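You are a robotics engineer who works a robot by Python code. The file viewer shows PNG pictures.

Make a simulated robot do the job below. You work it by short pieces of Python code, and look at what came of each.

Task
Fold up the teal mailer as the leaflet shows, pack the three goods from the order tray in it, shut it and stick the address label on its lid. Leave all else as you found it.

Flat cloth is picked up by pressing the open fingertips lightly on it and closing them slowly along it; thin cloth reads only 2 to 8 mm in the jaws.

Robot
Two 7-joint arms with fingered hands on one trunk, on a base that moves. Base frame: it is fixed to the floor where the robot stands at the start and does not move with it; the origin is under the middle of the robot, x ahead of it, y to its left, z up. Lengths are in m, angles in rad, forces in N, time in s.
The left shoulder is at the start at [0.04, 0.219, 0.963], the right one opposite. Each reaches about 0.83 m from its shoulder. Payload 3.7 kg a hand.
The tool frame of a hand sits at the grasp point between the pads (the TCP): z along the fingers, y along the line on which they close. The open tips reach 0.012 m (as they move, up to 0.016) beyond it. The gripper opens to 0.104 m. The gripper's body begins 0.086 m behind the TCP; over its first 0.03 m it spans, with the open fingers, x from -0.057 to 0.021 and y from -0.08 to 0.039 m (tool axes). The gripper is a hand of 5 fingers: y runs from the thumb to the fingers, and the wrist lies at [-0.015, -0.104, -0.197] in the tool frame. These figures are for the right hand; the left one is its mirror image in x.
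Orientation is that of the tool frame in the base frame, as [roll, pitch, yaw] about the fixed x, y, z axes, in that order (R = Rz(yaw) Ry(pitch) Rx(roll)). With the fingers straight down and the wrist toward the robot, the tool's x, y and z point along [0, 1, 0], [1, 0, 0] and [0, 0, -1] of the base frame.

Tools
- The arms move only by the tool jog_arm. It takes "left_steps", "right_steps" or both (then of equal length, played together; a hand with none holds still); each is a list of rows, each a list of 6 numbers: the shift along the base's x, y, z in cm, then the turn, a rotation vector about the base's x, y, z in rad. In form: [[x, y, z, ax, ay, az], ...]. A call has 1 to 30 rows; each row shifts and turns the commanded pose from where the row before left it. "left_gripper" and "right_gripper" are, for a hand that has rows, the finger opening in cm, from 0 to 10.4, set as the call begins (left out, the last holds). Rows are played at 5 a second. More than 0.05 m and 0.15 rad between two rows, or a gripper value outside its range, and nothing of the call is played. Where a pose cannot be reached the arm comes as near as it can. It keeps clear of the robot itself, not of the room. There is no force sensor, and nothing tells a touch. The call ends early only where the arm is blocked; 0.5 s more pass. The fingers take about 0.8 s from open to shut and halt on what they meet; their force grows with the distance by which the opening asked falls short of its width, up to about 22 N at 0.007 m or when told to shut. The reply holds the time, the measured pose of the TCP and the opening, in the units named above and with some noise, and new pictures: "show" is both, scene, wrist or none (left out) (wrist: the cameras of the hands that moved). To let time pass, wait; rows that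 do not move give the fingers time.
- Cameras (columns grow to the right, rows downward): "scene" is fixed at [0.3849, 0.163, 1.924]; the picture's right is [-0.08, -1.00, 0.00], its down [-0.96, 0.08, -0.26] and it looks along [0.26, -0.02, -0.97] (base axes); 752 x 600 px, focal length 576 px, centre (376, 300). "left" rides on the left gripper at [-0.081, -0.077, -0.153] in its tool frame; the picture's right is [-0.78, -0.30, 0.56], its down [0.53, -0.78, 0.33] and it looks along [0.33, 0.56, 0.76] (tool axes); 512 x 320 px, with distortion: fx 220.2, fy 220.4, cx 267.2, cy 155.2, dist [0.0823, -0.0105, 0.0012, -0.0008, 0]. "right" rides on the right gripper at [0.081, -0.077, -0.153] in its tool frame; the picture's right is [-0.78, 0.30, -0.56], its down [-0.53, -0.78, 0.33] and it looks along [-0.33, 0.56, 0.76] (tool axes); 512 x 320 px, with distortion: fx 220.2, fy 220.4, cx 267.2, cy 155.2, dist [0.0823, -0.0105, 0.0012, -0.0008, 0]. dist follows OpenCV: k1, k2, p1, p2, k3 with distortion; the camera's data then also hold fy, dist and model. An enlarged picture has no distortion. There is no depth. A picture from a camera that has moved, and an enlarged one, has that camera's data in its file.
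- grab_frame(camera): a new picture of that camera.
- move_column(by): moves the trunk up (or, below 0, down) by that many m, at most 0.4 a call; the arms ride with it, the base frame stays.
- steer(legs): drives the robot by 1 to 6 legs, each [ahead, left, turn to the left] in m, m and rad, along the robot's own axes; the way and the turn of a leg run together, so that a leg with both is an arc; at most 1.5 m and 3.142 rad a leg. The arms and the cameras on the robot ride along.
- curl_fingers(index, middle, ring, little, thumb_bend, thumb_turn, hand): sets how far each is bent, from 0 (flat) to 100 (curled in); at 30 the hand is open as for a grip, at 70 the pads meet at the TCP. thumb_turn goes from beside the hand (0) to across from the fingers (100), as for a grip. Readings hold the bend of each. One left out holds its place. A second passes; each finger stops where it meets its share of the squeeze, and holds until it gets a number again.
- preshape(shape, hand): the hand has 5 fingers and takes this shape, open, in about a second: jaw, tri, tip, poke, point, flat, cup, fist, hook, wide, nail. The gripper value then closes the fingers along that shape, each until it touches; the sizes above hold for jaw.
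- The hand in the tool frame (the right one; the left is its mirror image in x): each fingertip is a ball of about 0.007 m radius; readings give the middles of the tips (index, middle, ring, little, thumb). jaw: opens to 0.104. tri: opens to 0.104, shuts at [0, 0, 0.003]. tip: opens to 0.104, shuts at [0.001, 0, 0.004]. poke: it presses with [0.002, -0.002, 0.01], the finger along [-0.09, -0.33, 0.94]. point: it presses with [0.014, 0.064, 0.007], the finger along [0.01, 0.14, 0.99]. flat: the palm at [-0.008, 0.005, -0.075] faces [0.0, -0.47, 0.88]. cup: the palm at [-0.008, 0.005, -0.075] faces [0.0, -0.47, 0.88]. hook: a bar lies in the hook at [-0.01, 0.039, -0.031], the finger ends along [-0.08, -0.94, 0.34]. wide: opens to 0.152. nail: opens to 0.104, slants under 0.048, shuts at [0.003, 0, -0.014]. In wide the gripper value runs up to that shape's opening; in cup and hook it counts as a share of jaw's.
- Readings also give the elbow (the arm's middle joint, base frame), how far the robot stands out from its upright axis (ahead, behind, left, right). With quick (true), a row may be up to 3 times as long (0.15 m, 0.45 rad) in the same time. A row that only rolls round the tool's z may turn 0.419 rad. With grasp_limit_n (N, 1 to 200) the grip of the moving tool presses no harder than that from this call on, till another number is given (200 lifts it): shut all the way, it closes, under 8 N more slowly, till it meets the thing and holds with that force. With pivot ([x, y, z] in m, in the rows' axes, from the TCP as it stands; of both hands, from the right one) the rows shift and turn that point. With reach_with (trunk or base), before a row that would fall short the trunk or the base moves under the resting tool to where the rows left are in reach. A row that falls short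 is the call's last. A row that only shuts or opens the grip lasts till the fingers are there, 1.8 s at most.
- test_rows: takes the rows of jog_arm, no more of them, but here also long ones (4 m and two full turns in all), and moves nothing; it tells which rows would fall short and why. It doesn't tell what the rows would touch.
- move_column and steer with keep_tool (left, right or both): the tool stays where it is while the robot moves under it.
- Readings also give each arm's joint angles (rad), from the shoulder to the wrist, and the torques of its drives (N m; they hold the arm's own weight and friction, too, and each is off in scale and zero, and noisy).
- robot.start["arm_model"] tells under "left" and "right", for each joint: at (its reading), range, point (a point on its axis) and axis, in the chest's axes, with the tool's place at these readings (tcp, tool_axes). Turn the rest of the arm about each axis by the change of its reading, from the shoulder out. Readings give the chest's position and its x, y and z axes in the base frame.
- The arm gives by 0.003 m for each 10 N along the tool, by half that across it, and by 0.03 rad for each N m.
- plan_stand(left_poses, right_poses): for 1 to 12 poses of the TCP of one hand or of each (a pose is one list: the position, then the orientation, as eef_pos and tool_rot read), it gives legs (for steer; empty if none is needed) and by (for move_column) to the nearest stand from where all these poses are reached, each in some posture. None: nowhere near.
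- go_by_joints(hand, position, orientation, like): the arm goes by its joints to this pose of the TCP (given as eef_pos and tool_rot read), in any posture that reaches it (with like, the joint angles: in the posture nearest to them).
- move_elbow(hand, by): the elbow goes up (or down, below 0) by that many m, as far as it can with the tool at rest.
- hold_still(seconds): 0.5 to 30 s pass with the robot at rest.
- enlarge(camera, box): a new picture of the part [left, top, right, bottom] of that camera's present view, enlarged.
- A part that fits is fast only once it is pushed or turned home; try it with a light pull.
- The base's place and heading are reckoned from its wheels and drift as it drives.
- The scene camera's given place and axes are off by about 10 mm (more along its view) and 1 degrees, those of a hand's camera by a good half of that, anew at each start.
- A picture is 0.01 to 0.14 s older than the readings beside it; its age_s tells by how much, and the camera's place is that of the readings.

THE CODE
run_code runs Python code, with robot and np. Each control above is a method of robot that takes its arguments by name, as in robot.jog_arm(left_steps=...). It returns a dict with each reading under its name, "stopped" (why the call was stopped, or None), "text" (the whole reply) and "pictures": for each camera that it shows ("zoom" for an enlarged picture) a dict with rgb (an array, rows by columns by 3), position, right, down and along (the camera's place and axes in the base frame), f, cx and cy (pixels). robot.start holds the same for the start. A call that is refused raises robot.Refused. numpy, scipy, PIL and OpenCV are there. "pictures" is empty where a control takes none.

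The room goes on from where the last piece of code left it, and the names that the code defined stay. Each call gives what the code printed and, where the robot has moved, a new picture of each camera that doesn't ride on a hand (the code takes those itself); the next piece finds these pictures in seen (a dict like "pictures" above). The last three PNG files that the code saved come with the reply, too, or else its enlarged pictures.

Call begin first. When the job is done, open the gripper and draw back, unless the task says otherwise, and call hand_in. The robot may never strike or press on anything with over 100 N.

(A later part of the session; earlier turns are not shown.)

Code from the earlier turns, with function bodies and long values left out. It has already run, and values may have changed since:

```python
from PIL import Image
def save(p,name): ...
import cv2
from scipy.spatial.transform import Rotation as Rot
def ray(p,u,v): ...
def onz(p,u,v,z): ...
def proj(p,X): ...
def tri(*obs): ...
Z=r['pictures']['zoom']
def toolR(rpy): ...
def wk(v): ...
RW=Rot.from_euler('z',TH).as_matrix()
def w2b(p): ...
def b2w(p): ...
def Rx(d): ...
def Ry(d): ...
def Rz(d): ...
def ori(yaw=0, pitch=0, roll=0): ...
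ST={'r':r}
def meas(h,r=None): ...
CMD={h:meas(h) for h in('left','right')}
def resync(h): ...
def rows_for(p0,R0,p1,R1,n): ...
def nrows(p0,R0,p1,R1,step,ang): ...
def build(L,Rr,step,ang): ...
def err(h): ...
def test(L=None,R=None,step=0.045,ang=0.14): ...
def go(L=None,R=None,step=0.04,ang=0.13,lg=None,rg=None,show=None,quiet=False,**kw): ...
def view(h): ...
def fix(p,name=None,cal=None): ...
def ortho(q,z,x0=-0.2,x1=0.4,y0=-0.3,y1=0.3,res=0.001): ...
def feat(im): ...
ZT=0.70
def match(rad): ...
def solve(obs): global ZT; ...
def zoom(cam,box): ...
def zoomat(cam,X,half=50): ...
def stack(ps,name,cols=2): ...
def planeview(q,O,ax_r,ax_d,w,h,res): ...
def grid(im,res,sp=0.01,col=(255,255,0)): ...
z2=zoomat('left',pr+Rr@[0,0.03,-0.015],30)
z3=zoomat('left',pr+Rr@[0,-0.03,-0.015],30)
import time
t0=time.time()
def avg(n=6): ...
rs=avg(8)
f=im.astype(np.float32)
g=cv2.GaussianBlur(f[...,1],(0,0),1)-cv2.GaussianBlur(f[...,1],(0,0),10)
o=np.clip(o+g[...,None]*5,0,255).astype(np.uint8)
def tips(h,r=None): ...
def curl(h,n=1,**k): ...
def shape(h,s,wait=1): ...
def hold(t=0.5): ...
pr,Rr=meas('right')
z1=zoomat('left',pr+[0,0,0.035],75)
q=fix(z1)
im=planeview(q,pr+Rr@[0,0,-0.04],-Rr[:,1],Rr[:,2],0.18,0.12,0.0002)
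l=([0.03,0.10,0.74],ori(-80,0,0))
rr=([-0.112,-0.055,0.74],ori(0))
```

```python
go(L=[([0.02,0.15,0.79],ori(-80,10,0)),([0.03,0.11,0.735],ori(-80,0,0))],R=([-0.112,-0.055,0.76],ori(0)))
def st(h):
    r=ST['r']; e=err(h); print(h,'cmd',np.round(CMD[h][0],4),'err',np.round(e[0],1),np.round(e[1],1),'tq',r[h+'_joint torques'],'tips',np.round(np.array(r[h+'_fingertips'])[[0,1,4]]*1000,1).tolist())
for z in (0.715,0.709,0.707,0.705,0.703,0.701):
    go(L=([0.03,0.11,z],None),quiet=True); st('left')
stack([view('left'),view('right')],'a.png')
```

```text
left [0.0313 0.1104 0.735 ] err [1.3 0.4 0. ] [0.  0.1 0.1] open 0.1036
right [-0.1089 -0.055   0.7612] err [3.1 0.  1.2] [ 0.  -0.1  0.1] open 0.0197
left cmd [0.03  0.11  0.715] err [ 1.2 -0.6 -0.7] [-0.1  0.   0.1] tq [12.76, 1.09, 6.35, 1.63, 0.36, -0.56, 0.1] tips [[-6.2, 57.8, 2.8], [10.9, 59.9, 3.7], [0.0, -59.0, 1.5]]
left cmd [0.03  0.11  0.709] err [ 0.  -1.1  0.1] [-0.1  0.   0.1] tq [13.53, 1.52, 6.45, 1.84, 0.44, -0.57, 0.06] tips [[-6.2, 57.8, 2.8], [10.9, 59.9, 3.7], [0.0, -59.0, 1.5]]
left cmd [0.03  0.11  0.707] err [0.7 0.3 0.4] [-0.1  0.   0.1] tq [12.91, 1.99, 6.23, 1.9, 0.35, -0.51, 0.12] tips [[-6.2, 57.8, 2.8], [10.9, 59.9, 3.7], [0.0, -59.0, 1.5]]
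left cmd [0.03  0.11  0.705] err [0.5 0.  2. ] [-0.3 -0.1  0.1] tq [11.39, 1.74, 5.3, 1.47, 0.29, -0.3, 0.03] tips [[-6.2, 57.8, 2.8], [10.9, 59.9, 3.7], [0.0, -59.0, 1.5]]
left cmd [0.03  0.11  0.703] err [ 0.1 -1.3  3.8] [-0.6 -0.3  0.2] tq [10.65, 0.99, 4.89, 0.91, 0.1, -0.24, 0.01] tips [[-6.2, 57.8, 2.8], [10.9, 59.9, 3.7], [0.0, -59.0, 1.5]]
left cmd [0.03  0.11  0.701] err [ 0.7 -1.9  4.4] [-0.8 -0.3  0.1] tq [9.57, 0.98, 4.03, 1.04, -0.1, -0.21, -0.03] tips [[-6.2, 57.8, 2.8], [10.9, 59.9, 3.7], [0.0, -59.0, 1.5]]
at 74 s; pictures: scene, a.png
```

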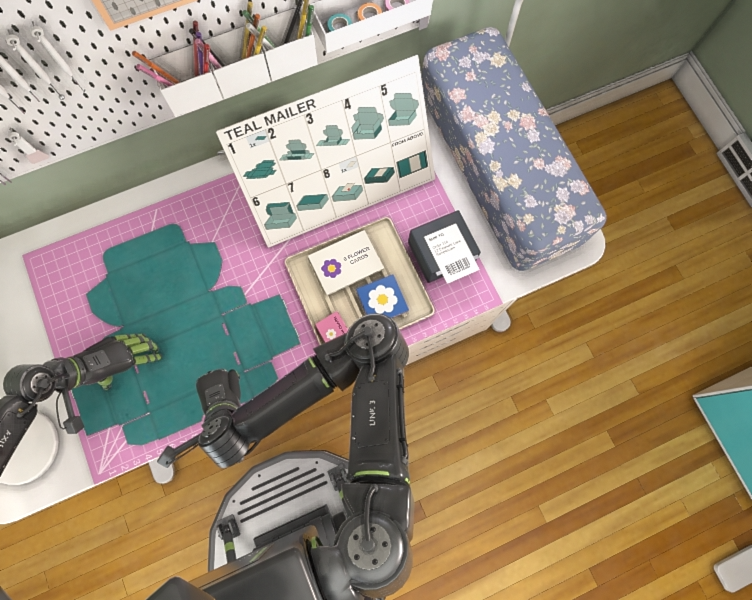

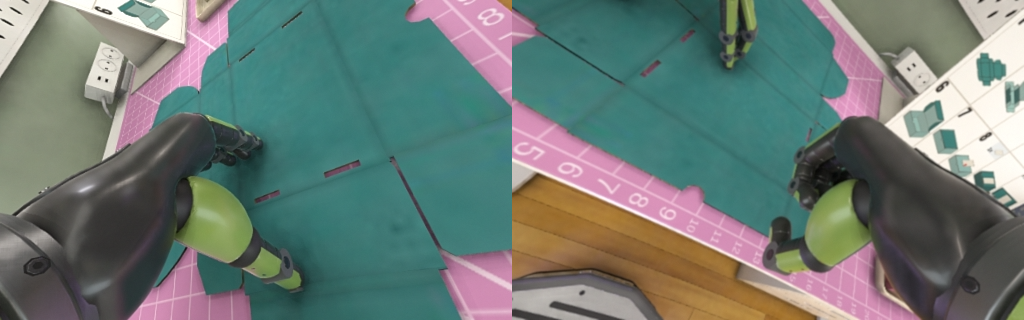

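```python
AM=robot.start['arm_model']
def fk(h,q):
    m=AM[h]; R=np.eye(3); t=np.zeros(3); pts=[];axs=[]
    for i in range(7):
        p=R@np.array(m['point'][i])+t; a=R@np.array(m['axis'][i]); a/=np.linalg.norm(a); pts.append(p);axs.append(a)
        Q=Rot.from_rotvec(a*(q[i]-m['at'][i])).as_matrix(); R=Q@R; t=Q@(t-p)+p
    return R@np.array(m['tcp'])+t,R@np.array(m['tool_axes']).T,np.array(pts),np.array(axs)
def chest(r=None):
    r=r or ST['r']; return b2w(r['chest position']),RW.T@np.array(r['chest axes']).T
def armpts(h,r=None):
    r=r or ST['r']; cp,cR=chest(r); p,R,pts,axs=fk(h,r[h+'_joint angles']); return cp+cR@p,cR@R,cp+pts@cR.T,axs@cR.T
TQ0={}
def tare(h,n=2): TQ0[h]=np.mean([hold()[h+'_joint torques'] for _ in range(n)],0)
def force(h,pt=None):
    p,R,pts,axs=armpts(h); pt=p if pt is None else p+R@np.array(pt)
    J=np.cross(axs,pt-pts); w=1/np.array([0.4,0.4,0.2,0.2,0.06,0.06,0.04])
    return -np.linalg.lstsq(J*w[:,None],(np.array(ST['r'][h+'_joint torques'])-TQ0[h])*w,rcond=None)[0]
print(armpts('right')[0],meas('right')[0],chest())
NAIL=np.array([0.0012,-0.026,-0.0048])
def at(pt,X,R): return (np.array(X,float)-R@np.array(pt),R)
R_=ori(0,-3)
go(R=at(NAIL,[-0.140,-0.055,0.702],R_),step=0.02); go(R=at(NAIL,[-0.140,-0.055,0.698],R_)); tare('right')
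for z in (0.696,0.6945,0.693,0.6915,0.690):
    go(R=at(NAIL,[-0.140,-0.055,z],R_),quiet=True); p,R=meas('right'); print(z,np.round(p+R@NAIL,4),np.round(force('right',NAIL),1),ST['r']['right_fingertips'][4])
stack([view('left'),view('right'),zoomat('left',[-0.13,-0.055,0.70],40),zoomat('right',[-0.13,-0.055,0.70],40)],'a.png')
```

```text
[-0.1091 -0.0569  0.763 ] [-0.1093 -0.0547  0.7614] (array([-0.4868, -0.0139,  1.1001]), array([[ 0.9999,  0.0089,  0.001 ],
       [-0.0089,  0.9999,  0.0007],
       [-0.001 , -0.0007,  1.    ]]))
right [-0.1121 -0.0556  0.6989] err [2.2 0.6 3.1] [-0.2 -0.1  0.1] open 0.0197
right [-0.1128 -0.0566  0.6936] err [ 1.5 -0.4  1.8] [-0.2 -0.1  0.1] open 0.0197
0.696 [-0.1375 -0.0542  0.6977] [ 0.  -0.2  0.2] [0.0012, -0.0302, -0.0136]
0.6945 [-0.1388 -0.0552  0.6968] [-0.6 -0.7  1.1] [0.0012, -0.0302, -0.0136]
0.693 [-0.1385 -0.0553  0.6954] [-0.6 -0.5  1.7] [0.0012, -0.0302, -0.0136]
0.6915 [-0.1389 -0.0553  0.694 ] [-0.7 -0.5  1.7] [0.0012, -0.0302, -0.0136]
0.69 [-0.1388 -0.0552  0.6916] [ 0.2 -0.2 -0.1] [0.0012, -0.0302, -0.0136]
at 80 s; pictures: scene, a.png
```

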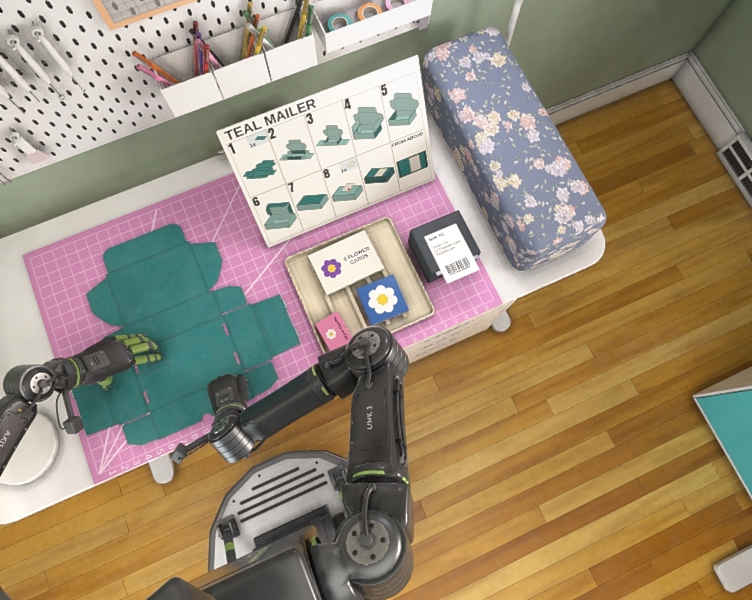

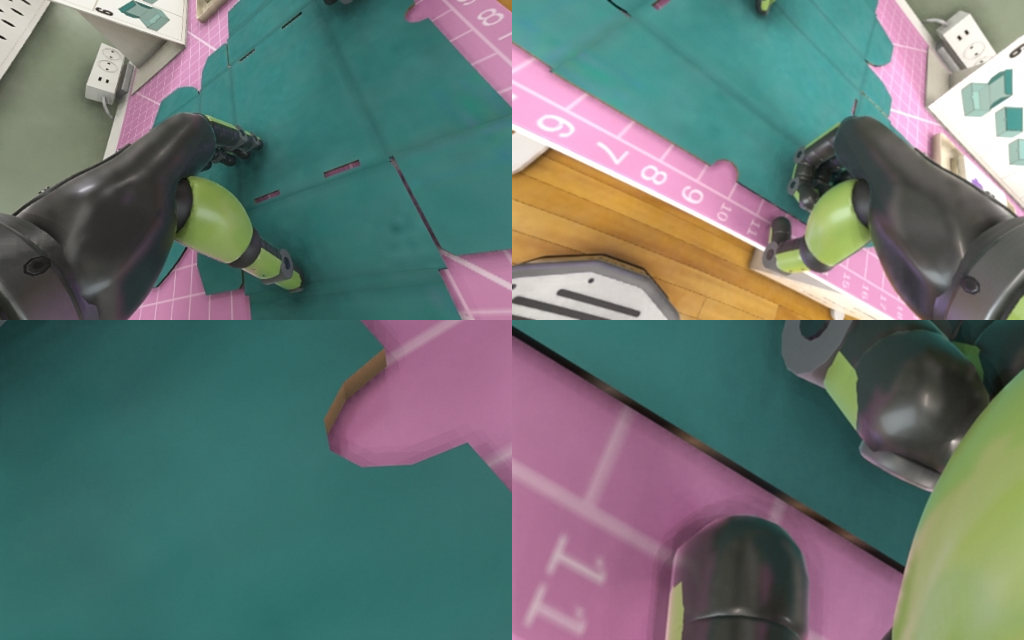

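```python
for z in (0.6885,0.687,0.6855):
    go(R=at(NAIL,[-0.140,-0.055,z],R_),quiet=True); p,R=meas('right'); F=force('right',NAIL); print(z,np.round(p+R@NAIL,4),np.round(F,1),ST['r']['right_fingertips'][4],ST['r']['right_joint torques'])
    if F[2]>3.5: break
stack([zoomat('right',[-0.13,-0.055,0.70],40)],'a.png',1)
```

```text
0.6885 [-0.1395 -0.0552  0.6921] [-0.8 -0.2  3. ] [0.0012, -0.0302, -0.0136] [10.42, 0.63, 4.55, 2.23, -0.66, 0.13, -0.05]
0.687 [-0.1394 -0.0547  0.6919] [-2.2 -1.1  7.7] [0.0012, -0.0302, -0.0136] [9.42, 0.12, 4.0, 1.07, -0.58, 0.02, -0.04]
at 81 s; pictures: scene, a.png
```

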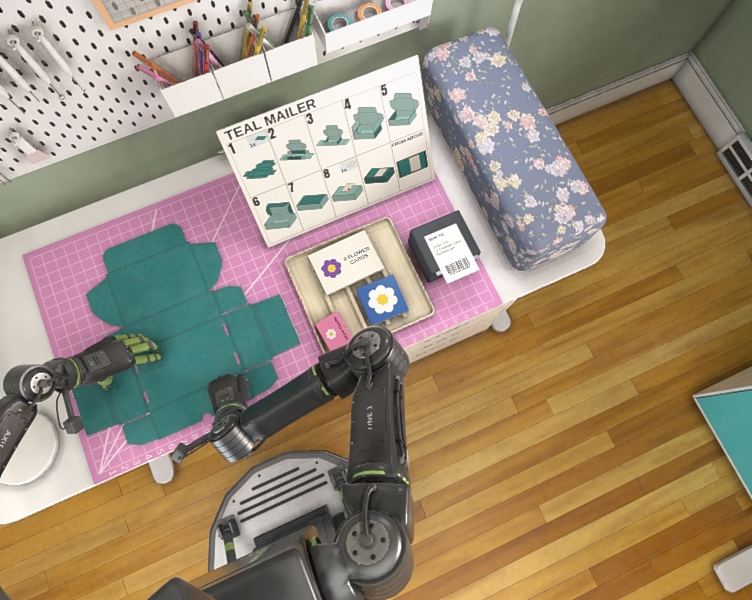

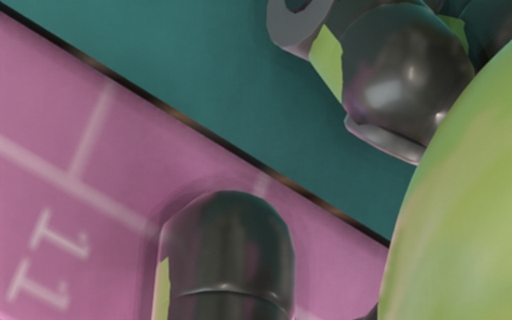

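```python
ps=[]
for x in (-0.138,-0.133,-0.130,-0.128,-0.126,-0.124):
    go(R=at(NAIL,[x,-0.055,0.6886],R_),quiet=True); p,R=meas('right'); F=force('right',NAIL); print(x,np.round(p+R@NAIL,4),np.round(F,1),ST['r']['right_fingertips'][4])
    if x>-0.131: ps.append(zoomat('right',[-0.128,-0.04,0.695],40))
    if F[0]<-7: break
stack(ps,'a.png')
```

```text
-0.138 [-0.1367 -0.0542  0.6917] [-1.3 -0.7  3.3] [0.0012, -0.0302, -0.0136]
-0.133 [-0.1316 -0.0551  0.6914] [-1.3 -0.4  2.9] [0.0012, -0.0302, -0.0136]
-0.13 [-0.13   -0.0551  0.691 ] [-1.8 -0.2  3. ] [0.0012, -0.0302, -0.0136]
-0.128 [-0.1279 -0.0547  0.6917] [-3.3 -0.4  3.5] [0.0006, -0.0314, -0.0142]
-0.126 [-0.1267 -0.0547  0.6911] [-4.3 -1.5  3.9] [-0.0001, -0.0313, -0.0139]
-0.124 [-0.1254 -0.0556  0.6916] [-5.7 -2.   6.5] [-0.0001, -0.0313, -0.0139]
at 84 s; pictures: scene, a.png
```

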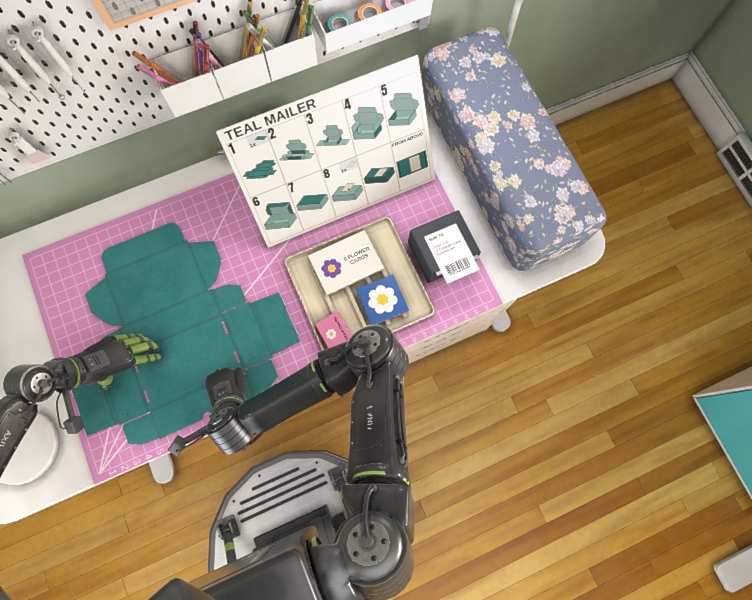

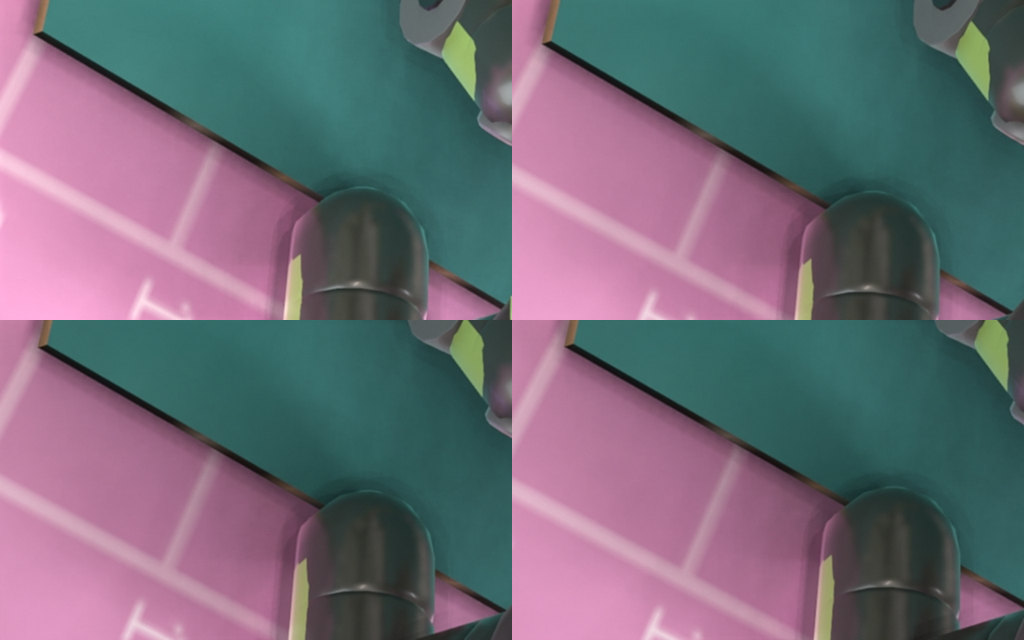

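```python
ps=[]
def arcF(a,rad,y=-0.055,xc=-0.064,zc=0.6905): return [xc-rad*np.cos(np.radians(a)),y,zc+rad*np.sin(np.radians(a))]
for a in (3,8,15):
    go(R=at(NAIL,arcF(a,0.060),R_),quiet=True,step=0.003); p,R=meas('right'); F=force('right',NAIL); print(a,np.round(p+R@NAIL,4),np.round(F,1),ST['r']['right_fingertips'][4])
    ps.append(view('right'))
ps.append(view('left'))
stack(ps,'a.png')
```

```text
3 [-0.1219 -0.056   0.694 ] [-2.9 -0.8 -0.6] [0.0017, -0.0311, -0.0137]
8 [-0.1219 -0.0543  0.6999] [ 0.1  0.  -0.2] [0.0007, -0.03, -0.0141]
15 [-0.1206 -0.056   0.7079] [-0.1 -0.  -0.2] [0.0007, -0.03, -0.0141]
at 87 s; pictures: scene, a.png
```

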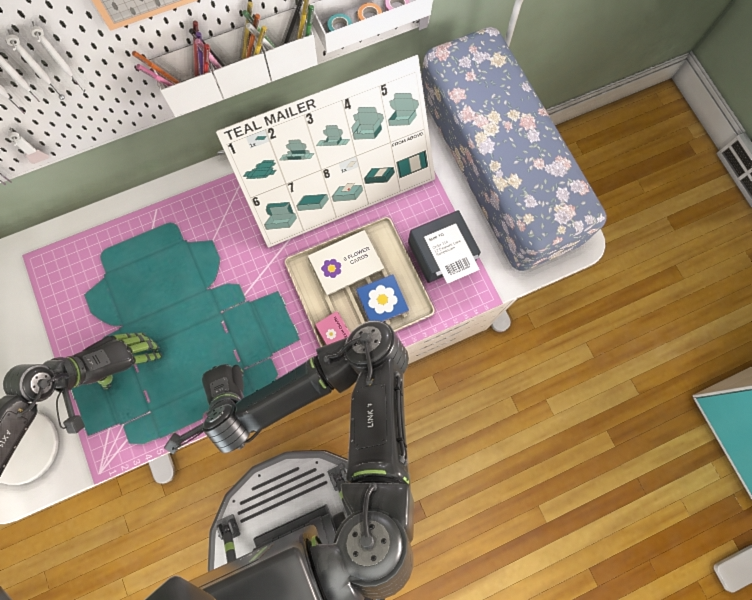

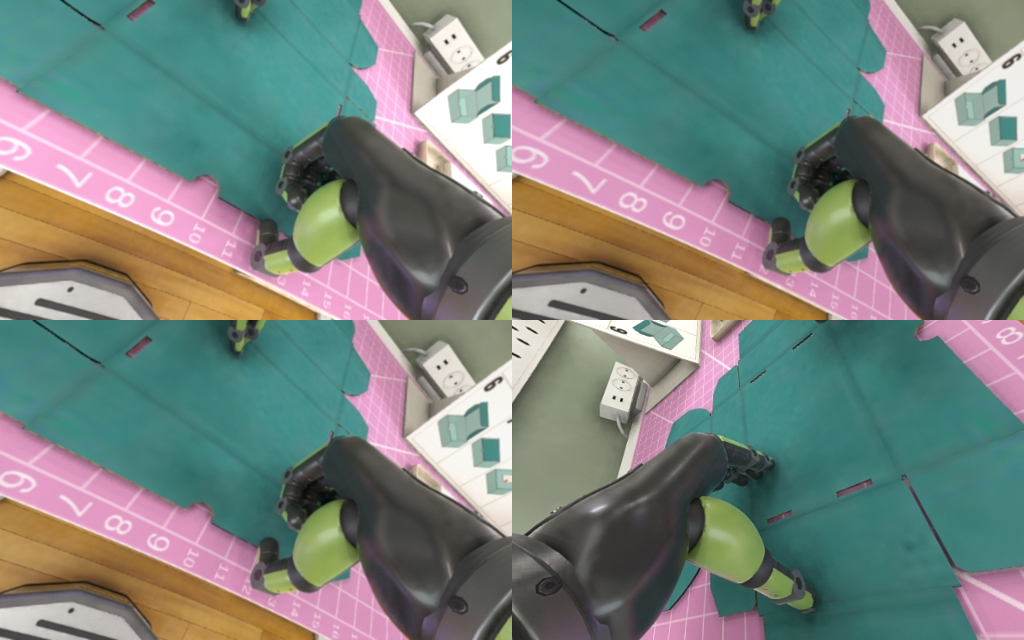

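```python
go(R=at(NAIL,[-0.13,-0.055,0.75],R_))
TH_=np.array([0.0012,-0.0302,-0.0136])
test(R=at(TH_,[-0.20,-0.05,0.68],ori(0,15)))
test(R=at(TH_,[-0.20,-0.05,0.68],ori(30,15)))
test(L=([-0.03,0.11,0.701],None))
print(ST['r']['text'])
```

```text
right [-0.1034 -0.0557  0.7466] err [0.8 0.5 2.8] [-0.2 -0.  -0.1] open 0.0197
every row is in reach
right hand would fall short: row 3, 4, 5 (row 3: joint 3, 5 at its end (1 is at the shoulder); short by 0.011 m and 0.07 rad; another posture of the arm reaches the last pose; with reach_with the robot looks for a place from which the rows are in reach)
every row is in reach
t: 87.8
left_eef_pos: [0.5908, 0.6452, 0.7059]
left_tool_rot: [3.123, -0.005, 0.526]
left_opening: 0.1037
left_shape: jaw
left_bend: [30.0, 30.0, 30.0, 30.0, 30.0, 97.0]
left_fingertips: [[-0.0062, 0.0578, 0.0028], [0.011, 0.0592, 0.0028], [0.0287, 0.0597, 0.0007], [0.0434, 0.0573, -0.0194], [0.0002, -0.0601, 0.0019]]
left_joint angles: [1.143, 0.644, -1.517, 1.29, -1.286, 0.826, 2.147]
left_joint torques: [9.45, 1.89, 3.19, 1.73, -0.05, 0.6, 0.06]
left_elbow: [0.2768, 0.8205, 0.993]
right_eef_pos: [0.5175, 0.4447, 0.7466]
right_tool_rot: [-3.09, 0.003, 1.912]
right_opening: 0.0197
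right_shape: fingers
right_bend: [93.0, 93.0, 95.0, 96.0, 40.0, 100.0]
right_fingertips: [[0.0048, -0.0141, -0.0452], [-0.0084, -0.0036, -0.0472], [-0.025, -0.0066, -0.0561], [-0.036, -0.0092, -0.0623], [0.0007, -0.03, -0.0141]]
right_joint angles: [1.203, 0.469, -1.754, 2.115, -2.628, 1.546, -1.405]
right_joint torques: [11.47, -0.54, 5.49, 1.9, -0.59, 0.07, -0.03]
right_elbow: [0.5431, 0.1271, 0.9914]
right joints allow a turn about the tool's z of: [5.061, -1.222]
trunk travel left (down, up): [-0.338, 0.133]
robot x, y, heading: [0.1371, 0.3543, 0.335]
stands out: [0.585, 0.38, 0.462, 0.408]
chest position: [0.141, 0.3563, 1.0996]
chest axes: [[0.945, 0.3269, -0.0017], [-0.3269, 0.945, -0.0005], [0.0014, 0.001, 1.0]]
at 88 s; pictures: scene
```

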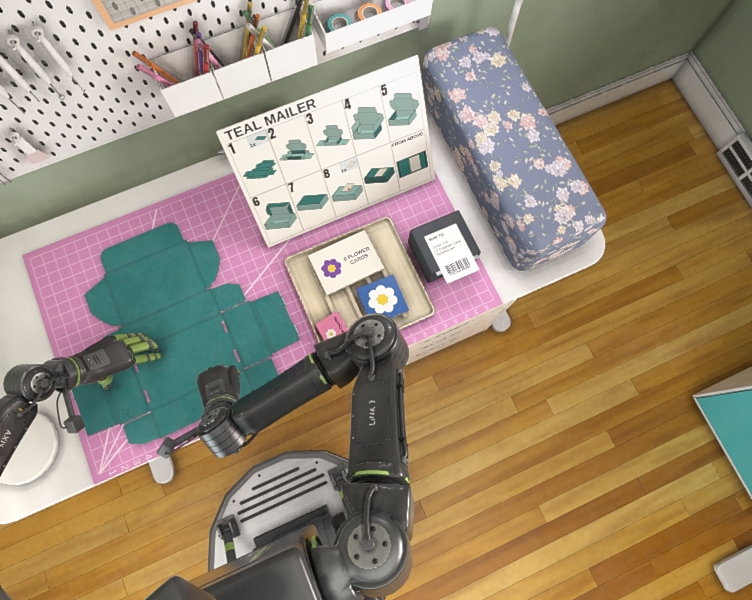

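```python
go(R=at(NAIL,[-0.13,-0.12,0.80],R_),quiet=True)
go(L=([0.03,0.11,0.703],None),quiet=True)
go(L=([-0.028,0.11,0.703],ori(-81.3)),step=0.004); st('left')
def top(z=None,x0=-0.25,x1=0.35,y0=-0.3,y1=0.3,res=0.0006,name='a.png',g=0.05):
    z=ZT if z is None else z
    s=fix(robot.grab_frame(camera='scene')['pictures']['scene'],'scene'); uv=proj(s,[[a,b,z] for a in(x0,x1) for b in(y0,y1)])
    b=[max(0,uv[:,0].min()),max(0,uv[:,1].min()),min(752,uv[:,0].max()),min(600,uv[:,1].max())]
    q=fix(zoom('scene',b)); im=ortho(q,z,x0,x1,y0,y1,res); o=im.copy()
    for k in np.arange(-1,1,g):
        v=int(round((x1-k)/res)); u=int(round((y1-k)/res))
        cv2.line(o,(0,v),(o.shape[1],v),(255,255,0),1); cv2.line(o,(u,0),(u,o.shape[0]),(255,255,0),1)
    im=cv2.addWeighted(im,0.75,o,0.25,0)
    for k in np.arange(-1,1,g):
        v=int(round((x1-k)/res)); u=int(round((y1-k)/res))
        cv2.putText(im,'%d'%round(k*1000),(2,v-2),0,0.4,(0,0,0),1); cv2.putText(im,'%d'%round(k*1000),(u+2,12),0,0.4,(0,0,0),1)
    Image.fromarray(im).save(name); return q
q=top()
```

```text
left [-0.0243  0.1064  0.7068] err [ 3.7 -3.6  3.8] [-0.5 -0.4 -0.1] open 0.1037
left cmd [-0.028  0.11   0.703] err [ 3.7 -3.6  3.8] [-0.5 -0.4 -0.1] tq [9.07, 2.31, 4.26, 1.94, 0.27, 0.29, -0.01] tips [[-6.2, 57.8, 2.8], [12.7, 57.5, 3.9], [0.2, -60.1, 1.9]]
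at 93 s; pictures: scene, a.png
```

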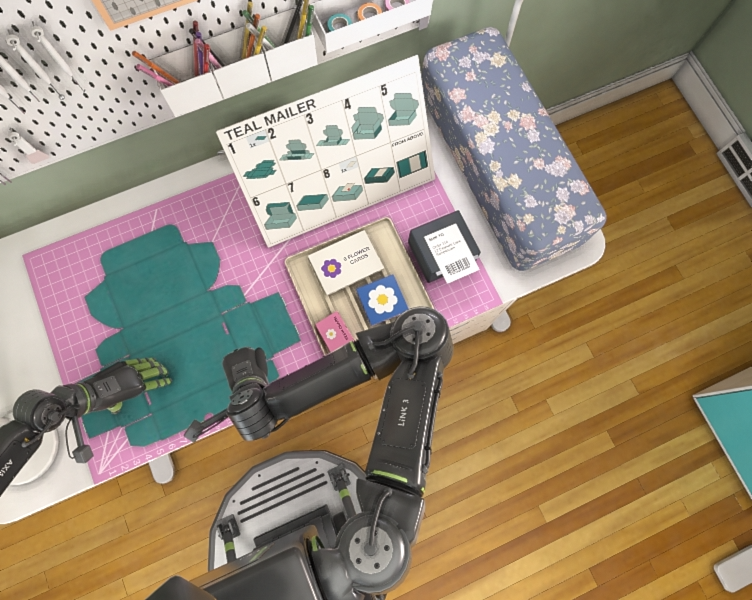

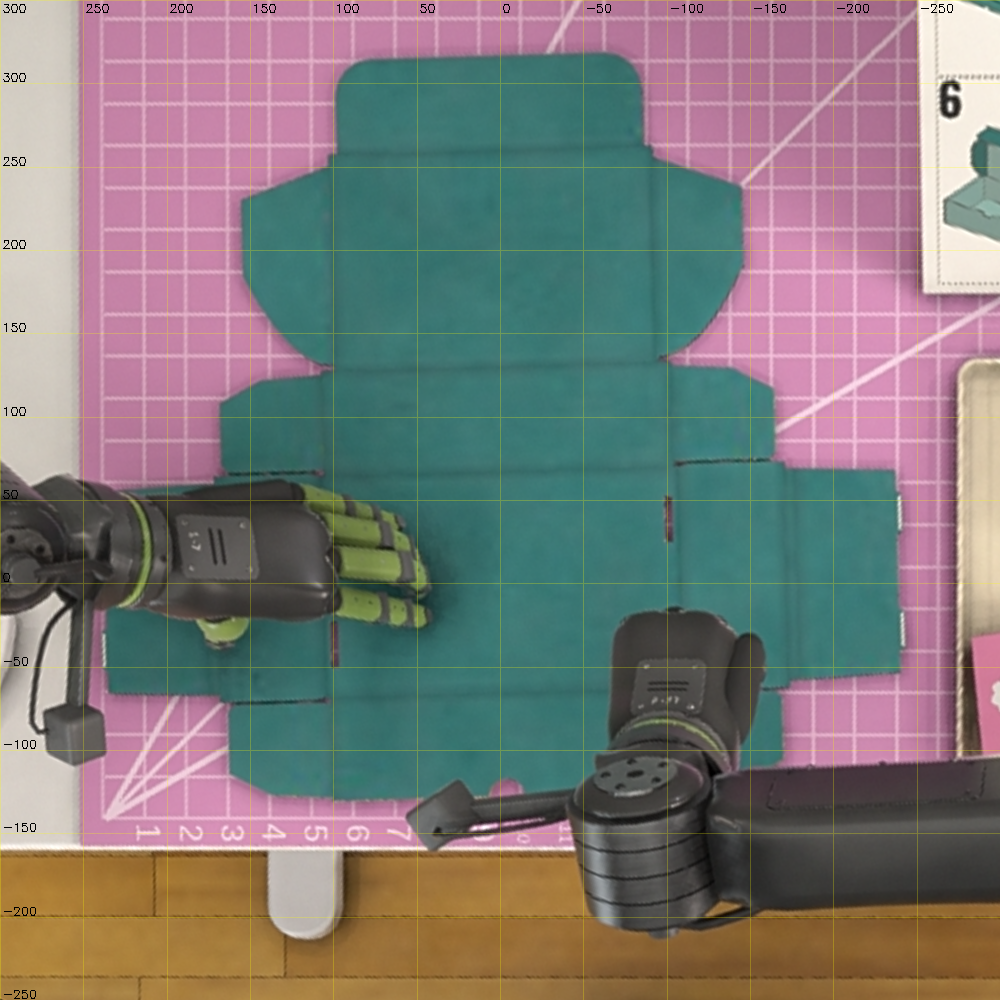

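```python
go(L=[([-0.026,0.11,0.725],None),([0.03,0.025,0.725],ori(-85)),([0.03,0.025,0.712],None)],step=0.02); tare('left')
for z in (0.704,0.700,0.697):
    go(L=([0.03,0.025,z],None),quiet=True); print(z,np.round(force('left'),1)); st('left')
R_=ori(1.5,0)
go(R=[at(NAIL,[-0.135,-0.035,0.73],R_),at(NAIL,[-0.135,-0.035,0.697],R_)],step=0.02); tare('right')
def nail(X,R=None,step=0.003,h='right',pt=None):
    pt=NAIL if pt is None else pt; R=R_ if R is None else R
    go(**{'R' if h=='right' else 'L':at(pt,X,R)},quiet=True,step=step); p,Rm=meas(h); F=force(h,pt)
    print(np.round(X,4),'->',np.round(p+Rm@pt,4),'F',np.round(F,1),ST['r'][h+'_fingertips'][4 if pt[1]<0 else 0]); return F
nail([-0.135,-0.035,0.6885])
stack([view('left'),zoomat('left',[-0.127,-0.035,0.698],35)],'a.png')
```

```text
left [0.0309 0.0225 0.7132] err [ 0.9 -2.5  1.2] [-0.1  0.5 -0. ] open 0.104
0.704 [-0.8  1.1  5.8]
left cmd [0.03  0.025 0.704] err [ 1.1 -3.2  3.1] [-0.6  0.4  0.2] tq [11.81, 0.53, 4.49, 1.63, -0.05, -0.51, 0.12] tips [[-6.2, 57.8, 2.8], [10.3, 59.1, 3.5], [0.2, -60.1, 1.9]]
0.7 [-1.5  1.2 10.3]
left cmd [0.03  0.025 0.7  ] err [ 1.5 -2.9  5.5] [-1.  -0.3  0.1] tq [9.89, 0.1, 3.21, 0.53, -0.42, -0.35, 0.0] tips [[-6.2, 57.8, 2.8], [9.8, 57.9, 3.3], [0.2, -60.1, 1.9]]
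0.697 [-1.6  2.2 15.1]
left cmd [0.03  0.025 0.697] err [ 1.3 -3.1  8.5] [-1.6 -0.4  0.1] tq [7.6, 0.4, 1.7, 0.54, -0.75, -0.24, -0.02] tips [[-6.2, 57.8, 2.8], [11.1, 58.0, 4.8], [0.1, -59.9, 1.1]]
right [-0.1082 -0.0358  0.6954] err [ 0.7 -0.2  3.2] [-0.2  0.3 -0.1] open 0.0197
[-0.135  -0.035   0.6885] -> [-0.1346 -0.0352  0.6923] F [ 0.2 -0.  -0.1] [0.0007, -0.03, -0.0141]
at 104 s; pictures: scene, a.png
```

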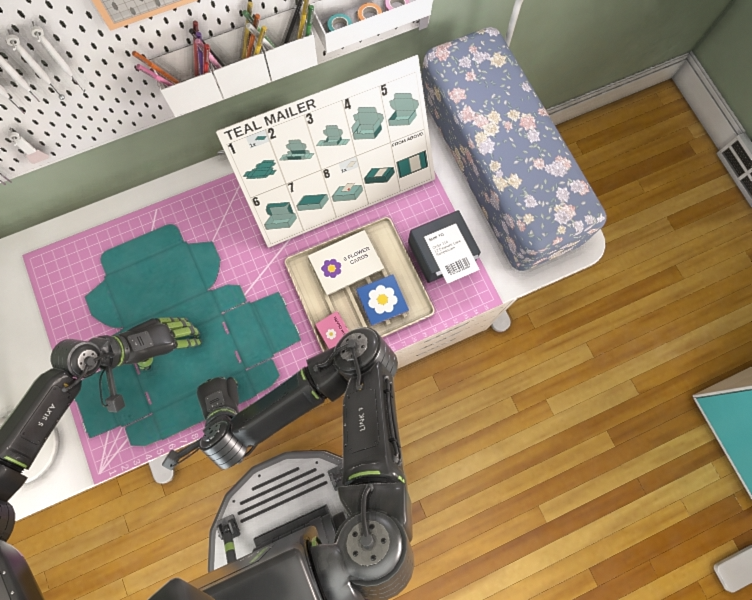

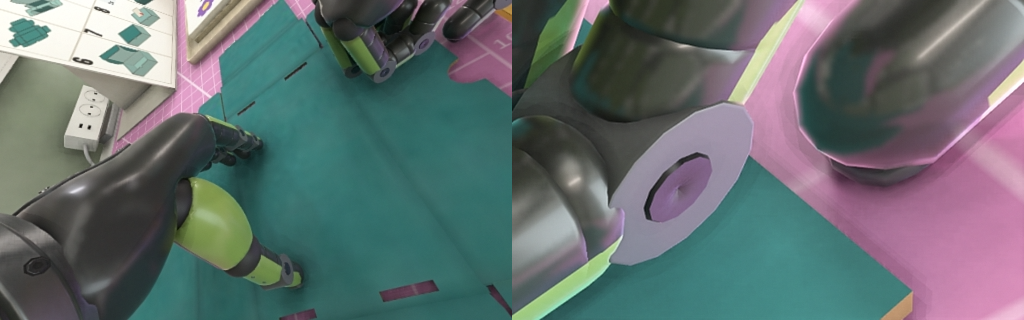

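```python
nail([-0.135,-0.035,0.687])
ps=[]
for x in (-0.130,-0.127,-0.124,-0.121,-0.119):
    F=nail([x,-0.035,0.687]); ps.append(zoomat('left',[-0.127,-0.033,0.696],25))
    if F[0]<-8.5: break
stack(ps,'a.png')
```

```text
[-0.135 -0.035  0.687] -> [-0.1339 -0.0356  0.6914] F [-0.6 -0.8  4.1] [0.0003, -0.0295, -0.0135]
[-0.13  -0.035  0.687] -> [-0.1309 -0.0349  0.6911] F [-2.1 -0.1  5.8] [0.0004, -0.0304, -0.0139]
[-0.127 -0.035  0.687] -> [-0.1279 -0.0341  0.692 ] F [-5.  -1.2  7.1] [0.0002, -0.0304, -0.0139]
[-0.124 -0.035  0.687] -> [-0.1264 -0.0347  0.6923] F [-8.4 -1.   7.9] [0.0012, -0.0322, -0.0132]
[-0.121 -0.035  0.687] -> [-0.1249 -0.0352  0.692 ] F [-10.4  -1.7   8.7] [0.0012, -0.0322, -0.0132]
at 113 s; pictures: scene, a.png
```

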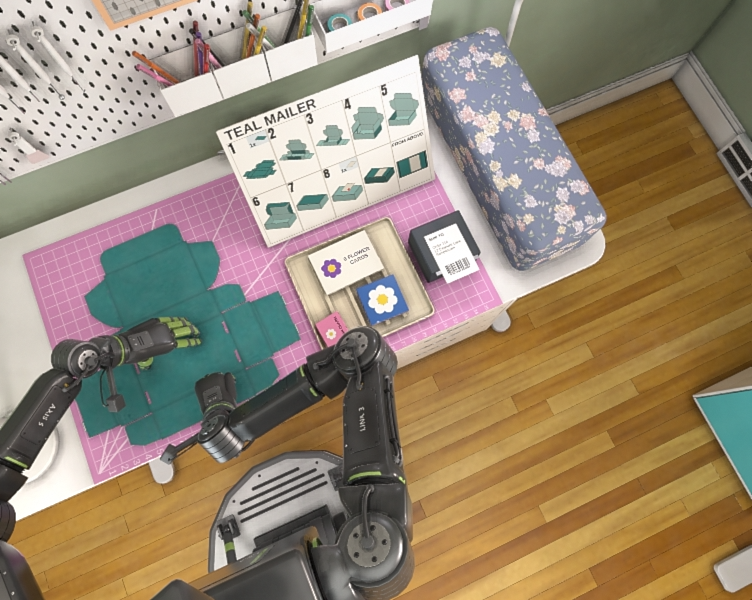

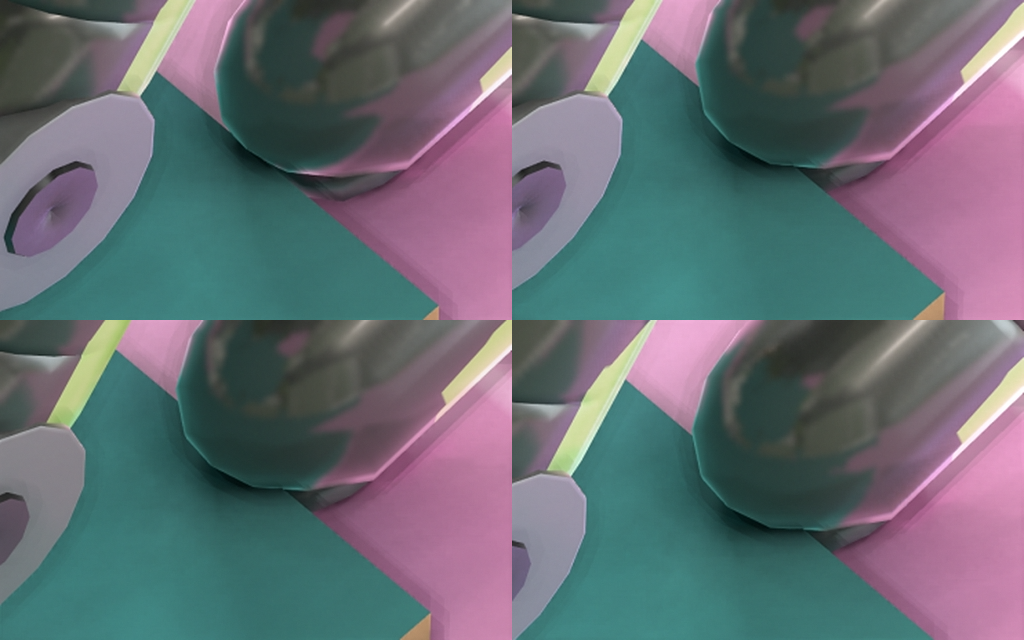

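```python
ps=[]
for x,z in ((-0.121,0.690),(-0.1207,0.693),(-0.120,0.697),(-0.119,0.703)):
    F=nail([x,-0.035,z],step=0.0015); ps.append(zoomat('left',[-0.127,-0.025,0.698],35))
ps+=[view('left'),view('right')]
stack(ps,'a.png')
```

```text
[-0.121 -0.035  0.69 ] -> [-0.1221 -0.035   0.6921] F [-9.9 -1.9  5.4] [0.0009, -0.0323, -0.0139]
[-0.1207 -0.035   0.693 ] -> [-0.1226 -0.0355  0.6935] F [-6.8 -1.  -1.1] [0.0012, -0.0331, -0.013]
[-0.12  -0.035  0.697] -> [-0.1217 -0.0344  0.6974] F [-6.1 -0.7 -1.2] [0.0012, -0.0331, -0.013]
[-0.119 -0.035  0.703] -> [-0.1206 -0.0354  0.7007] F [-5.8 -0.  -2.8] [0.0019, -0.0327, -0.0128]
at 123 s; pictures: scene, a.png
```

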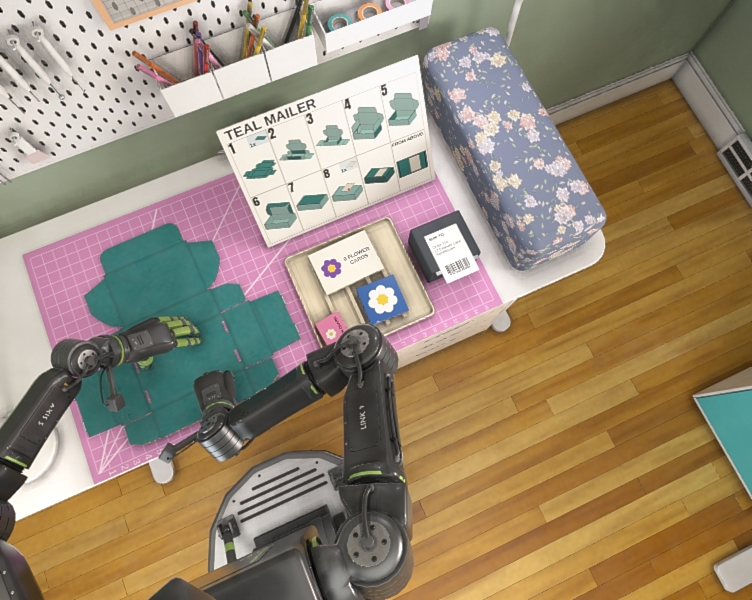

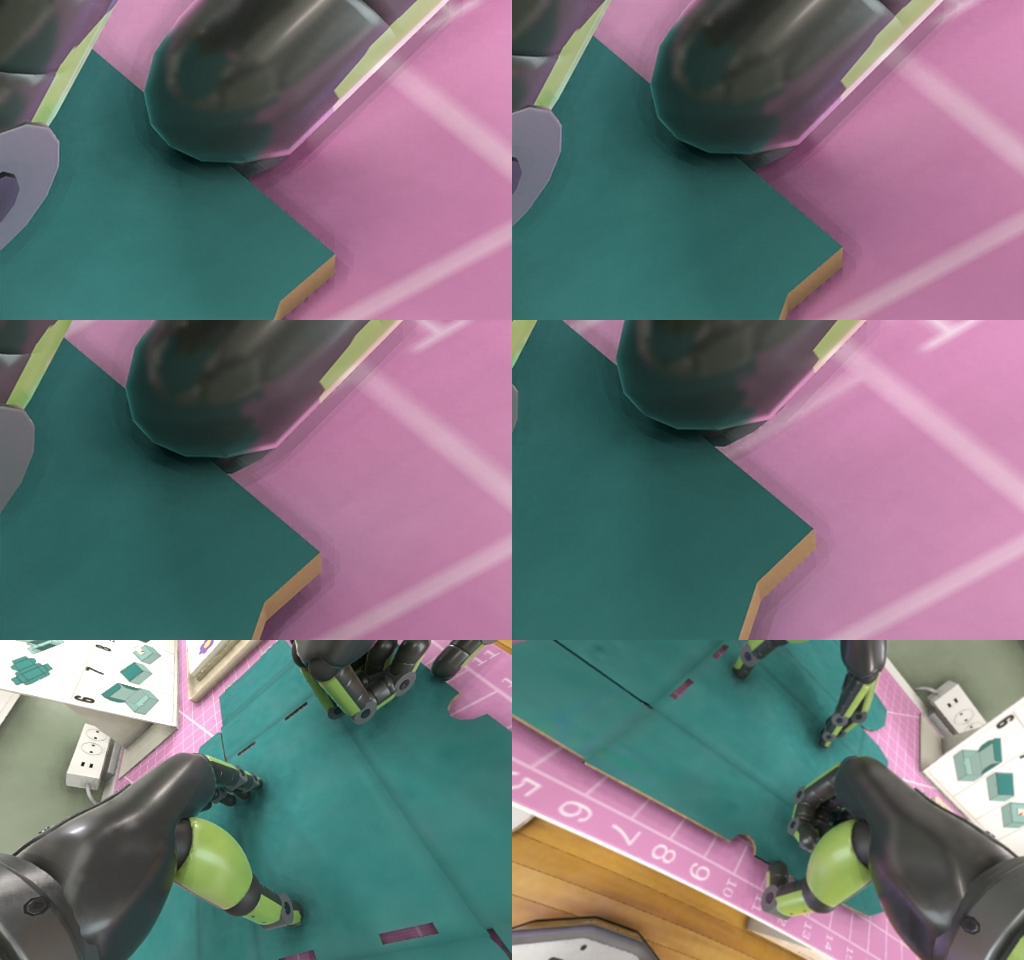

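```python
ps=[]
for a in (16,24,32,41,50):
    F=nail(arcF(a,0.0585,-0.035,-0.061,0.692),step=0.003)
    if a in(32,50): ps+=[view('left'),view('right')]
stack(ps,'a.png')
```

```text
[-0.1172 -0.035   0.7081] -> [-0.117  -0.0346  0.7096] F [-0.4  0.  -0.2] [0.0009, -0.0312, -0.0145]
[-0.1144 -0.035   0.7158] -> [-0.1124 -0.0353  0.7171] F [-0.2  0.1 -0. ] [0.0009, -0.0312, -0.0145]
[-0.1106 -0.035   0.723 ] -> [-0.1102 -0.0355  0.7245] F [-0.9 -0.6  0.8] [0.0009, -0.0312, -0.0145]
[-0.1052 -0.035   0.7304] -> [-0.1046 -0.0342  0.7328] F [-0.5 -0.2  0.7] [0.0009, -0.0312, -0.0145]
[-0.0986 -0.035   0.7368] -> [-0.0997 -0.0366  0.7387] F [-0.6 -0.4  0. ] [0.0009, -0.0312, -0.0145]
at 133 s; pictures: scene, a.png
```

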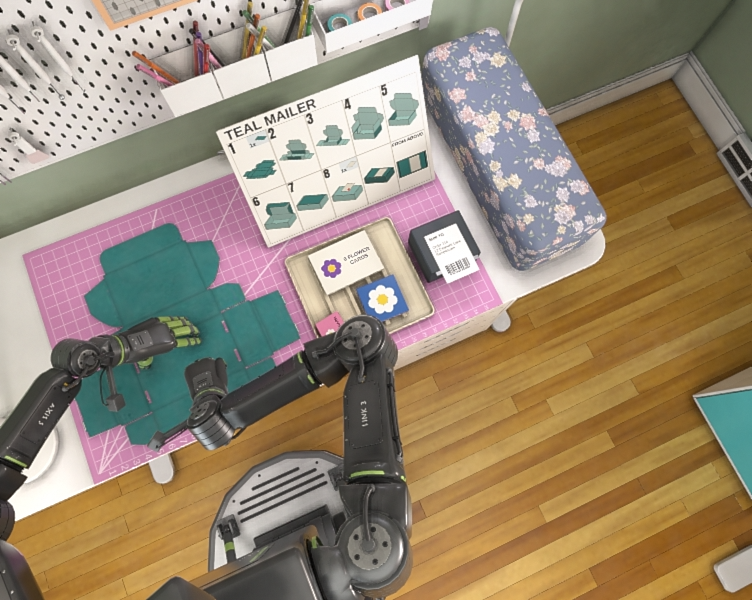

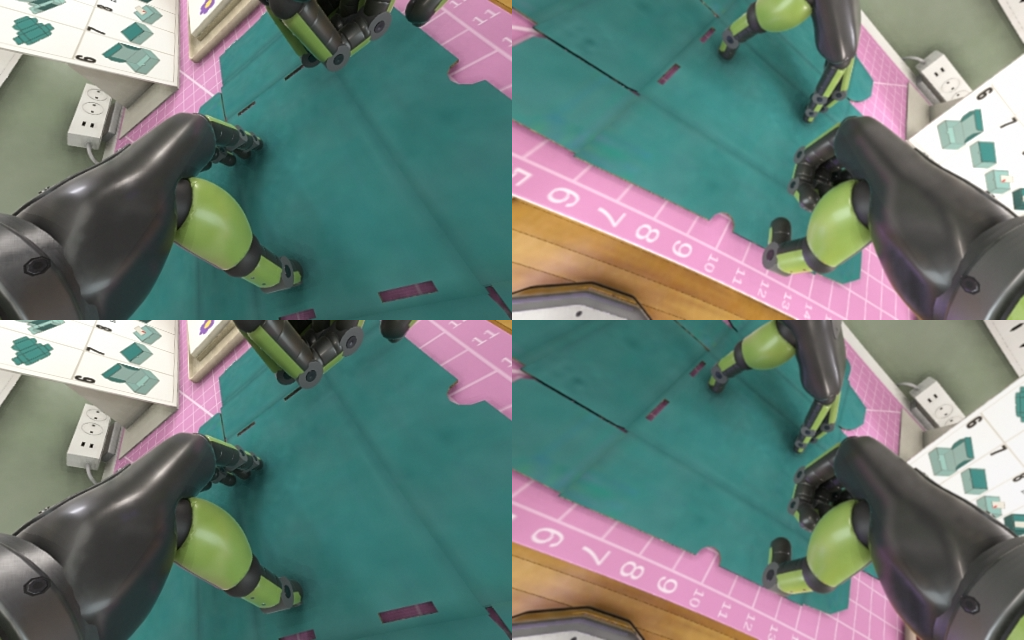

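```python
go(L=([0.03,0.03,0.74],None),R=([-0.08,-0.1,0.78],None),step=0.02)
go(L=([0.0,0.16,0.78],ori(-10)),R=([0.0,-0.16,0.78],ori(10)))
shape('left','nail',0.5); shape('right','nail',0.5)
go(L=(None,None),R=(None,None),lg=4.5,rg=4.5,quiet=True); hold(1)
curl('left',thumb_bend=20,thumb_turn=70); curl('right',thumb_bend=20,thumb_turn=70); hold(1)
print(ST['r']['left_fingertips'],ST['r']['right_fingertips'])
q=top()
stack([view('left'),view('right')],'b.png')
```

```text
left [0.0313 0.0285 0.7415] err [ 1.3 -1.5  1.5] [0.  0.2 0. ] open 0.1038
right [-0.08   -0.1018  0.7818] err [-0.  -1.8  1.8] [0.3 0.  0.2] open 0.0199
STOP None ['left hand out of reach, approached as far as the arm can: row 10 (row 10: joint 5, 7 at its end (1 is at the shoulder); short by 0.005 m and 0.07 rad)']
left err [  6.3 -18.8  -5.5] [ -0.6  -0.1 -10.7]
right err [-6.6  5.5  2.1] [ 0.  -0.  -0.8]
Traceback (most recent call last):
  File "code31", line 3, in <module>
    go(L=([0.0,0.16,0.78],ori(-10)),R=([0.0,-0.16,0.78],ori(10)))
    ~~^^^^^^^^^^^^^^^^^^^^^^^^^^^^^^^^^^^^^^^^^^^^^^^^^^^^^^^^^^^
  File "code10", line 62, in go
    raise RuntimeError('stopped')
RuntimeError: stopped
at 139 s; pictures: scene
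```

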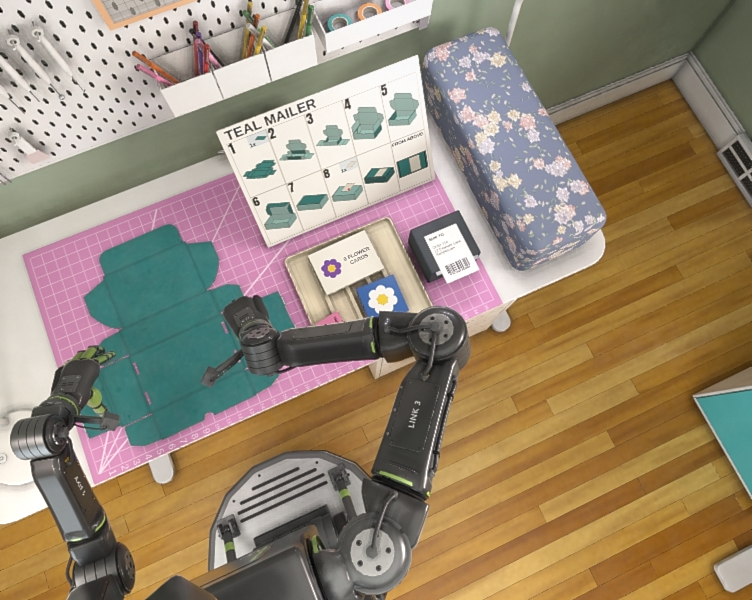

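```python
print(ST['r']['left_joint angles'],ST['r']['right_joint angles'])
def _rot(a,t):
    K=np.array([[0,-a[2],a[1]],[a[2],0,-a[0]],[-a[1],a[0],0]]); return np.eye(3)+np.sin(t)*K+(1-np.cos(t))*K@K
AMN={h:dict(pt=np.array(AM[h]['point']),ax=np.array(AM[h]['axis'])/np.linalg.norm(AM[h]['axis'],axis=1)[:,None],at=np.array(AM[h]['at']),rg=np.array(AM[h]['range']),tcp=np.array(AM[h]['tcp']),T=np.array(AM[h]['tool_axes']).T) for h in AM}
def fk(h,q):
    m=AMN[h]; R=np.eye(3); t=np.zeros(3); pts=np.zeros((7,3));axs=np.zeros((7,3))
    for i in range(7):
        p=R@m['pt'][i]+t; a=R@m['ax'][i]; pts[i]=p;axs[i]=a
        Q=_rot(a,q[i]-m['at'][i]); R=Q@R; t=Q@(t-p)+p
    return R@m['tcp']+t,R@m['T'],pts,axs
def ik(h,pose,q0,dz=0,it=60,center=0.1,dx=0,dy=0):
    cp,cR=chest(); cp=cp+[dx,dy,dz]; P=(np.array(pose[0])-cp)@cR; Rt=cR.T@pose[1]; q=np.array(q0,float); rg=AMN[h]['rg']
    for k in range(it):
        p,R,pts,axs=fk(h,q); e=np.r_[P-p,0.3*Rot.from_matrix(Rt@R.T).as_rotvec()]
        J=np.vstack([np.cross(axs,p-pts).T,0.3*axs.T]); Ji=J.T@np.linalg.inv(J@J.T+1e-4*np.eye(6))
        g=np.exp(-(q-rg[:,0])/0.3)-np.exp(-(rg[:,1]-q)/0.3)
        dq=Ji@e+(np.eye(7)-np.linalg.pinv(J)@J)@g*(center if k<it-8 else 0)*3
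        q=np.clip(q+dq/max(1,np.abs(dq).max()/0.4),rg[:,0],rg[:,1])
    p,R,pts,axs=fk(h,q); e=np.r_[P-p,0.3*Rot.from_matrix(Rt@R.T).as_rotvec()]
    return q,np.linalg.norm(e),np.minimum(q-rg[:,0],rg[:,1]-q).min(),cp+pts[3]@cR.T
QH={'left':np.array([1.0,0.9,-0.6,1.9,1.5,-1.6,0.5]),'right':np.array([1.0,0.9,-0.6,1.9,-1.5,1.6,-2.5])}
def sols(h,pose,n=14,**k):
    rng=np.random.default_rng(0); rg=AMN[h]['rg']; out=[]
    for i in range(n):
        q0=QH[h] if i==0 else np.r_[QH[h][:4]+rng.normal(0,0.5,4),rng.uniform(rg[4:,0],rg[4:,1])]
        q,e,m,el=ik(h,pose,np.clip(q0,rg[:,0],rg[:,1]),**k)
        if e<0.001 and not any(np.abs(q-o[0]).max()<0.7 for o in out): out.append((q,m,el))
    return sorted(out,key=lambda o:-o[1])
for h,s in(('left',1),('right',-1)):
    for yaw in(0,-45,-90,30):
        print(h,yaw*s); 
        for q,m,el in sols(h,([0.0,0.16*s,0.72],ori(yaw*s)),8): print('   ',np.round(q,2),round(m,2),np.round(el,2))
```

```text
[0.321, 0.108, -0.112, 1.929, -2.857, 1.59, 3.012] [1.374, 0.794, -1.747, 1.991, -2.471, 1.089, -1.841]
left 0
    [ 0.72  0.76 -1.1   1.9   0.4  -1.25  1.08] 0.62 [-0.28  0.41  0.92]
    [ 1.17  0.82 -1.69  1.9  -2.65  1.09 -1.72] 0.21 [-0.23  0.42  1.01]
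left -45
    [ 0.68  0.83 -0.95  1.73  1.05 -0.91 -0.07] 0.78 [-0.29  0.43  0.93]
    [ 0.33  0.4  -0.24  1.73 -2.38  1.36  2.7 ] 0.31 [-0.33  0.32  0.83]
    [ 1.55  0.84 -2.16  1.74 -2.    0.35 -2.73] 0.28 [-0.22  0.43  1.08]
left -90
    [ 0.89  0.72 -1.06  1.37  1.67 -1.18 -1.17] 0.82 [-0.24  0.4   0.95]
    [ 0.89  0.72 -1.06  1.36 -1.47  1.19  1.97] 0.82 [-0.24  0.4   0.95]
    [ 1.63 -0.36  2.35  1.37  1.71  1.39  0.51] 0.04 [-0.14  0.1   1.11]
left 30
    [ 0.92  0.65 -1.36  1.84  0.39 -1.59  1.69] 0.42 [-0.23  0.38  0.94]
    [ 1.41  0.61 -1.99  1.84 -2.49  1.38 -1.08] 0.37 [-0.18  0.37  1.05]
right 0
    [ 1.23  0.72 -1.76  1.87 -2.64  1.12 -1.66] 0.23 [-0.22 -0.43  1.01]
right 45
    [ 1.5   0.77 -2.09  1.73 -2.07  0.41 -2.66] 0.35 [-0.21 -0.44  1.07]
    [ 0.35  0.33 -0.29  1.73 -2.44  1.37  2.72] 0.28 [-0.33 -0.33  0.82]
right 90
    [ 0.92  0.65 -1.1   1.36 -1.5   1.16  2.02] 0.84 [-0.24 -0.41  0.95]
right -30
    [ 1.43  0.51 -2.01  1.8  -2.45  1.39 -1.04] 0.41 [-0.17 -0.37  1.05]
at 139 s; pictures: none, as the robot has not moved
```

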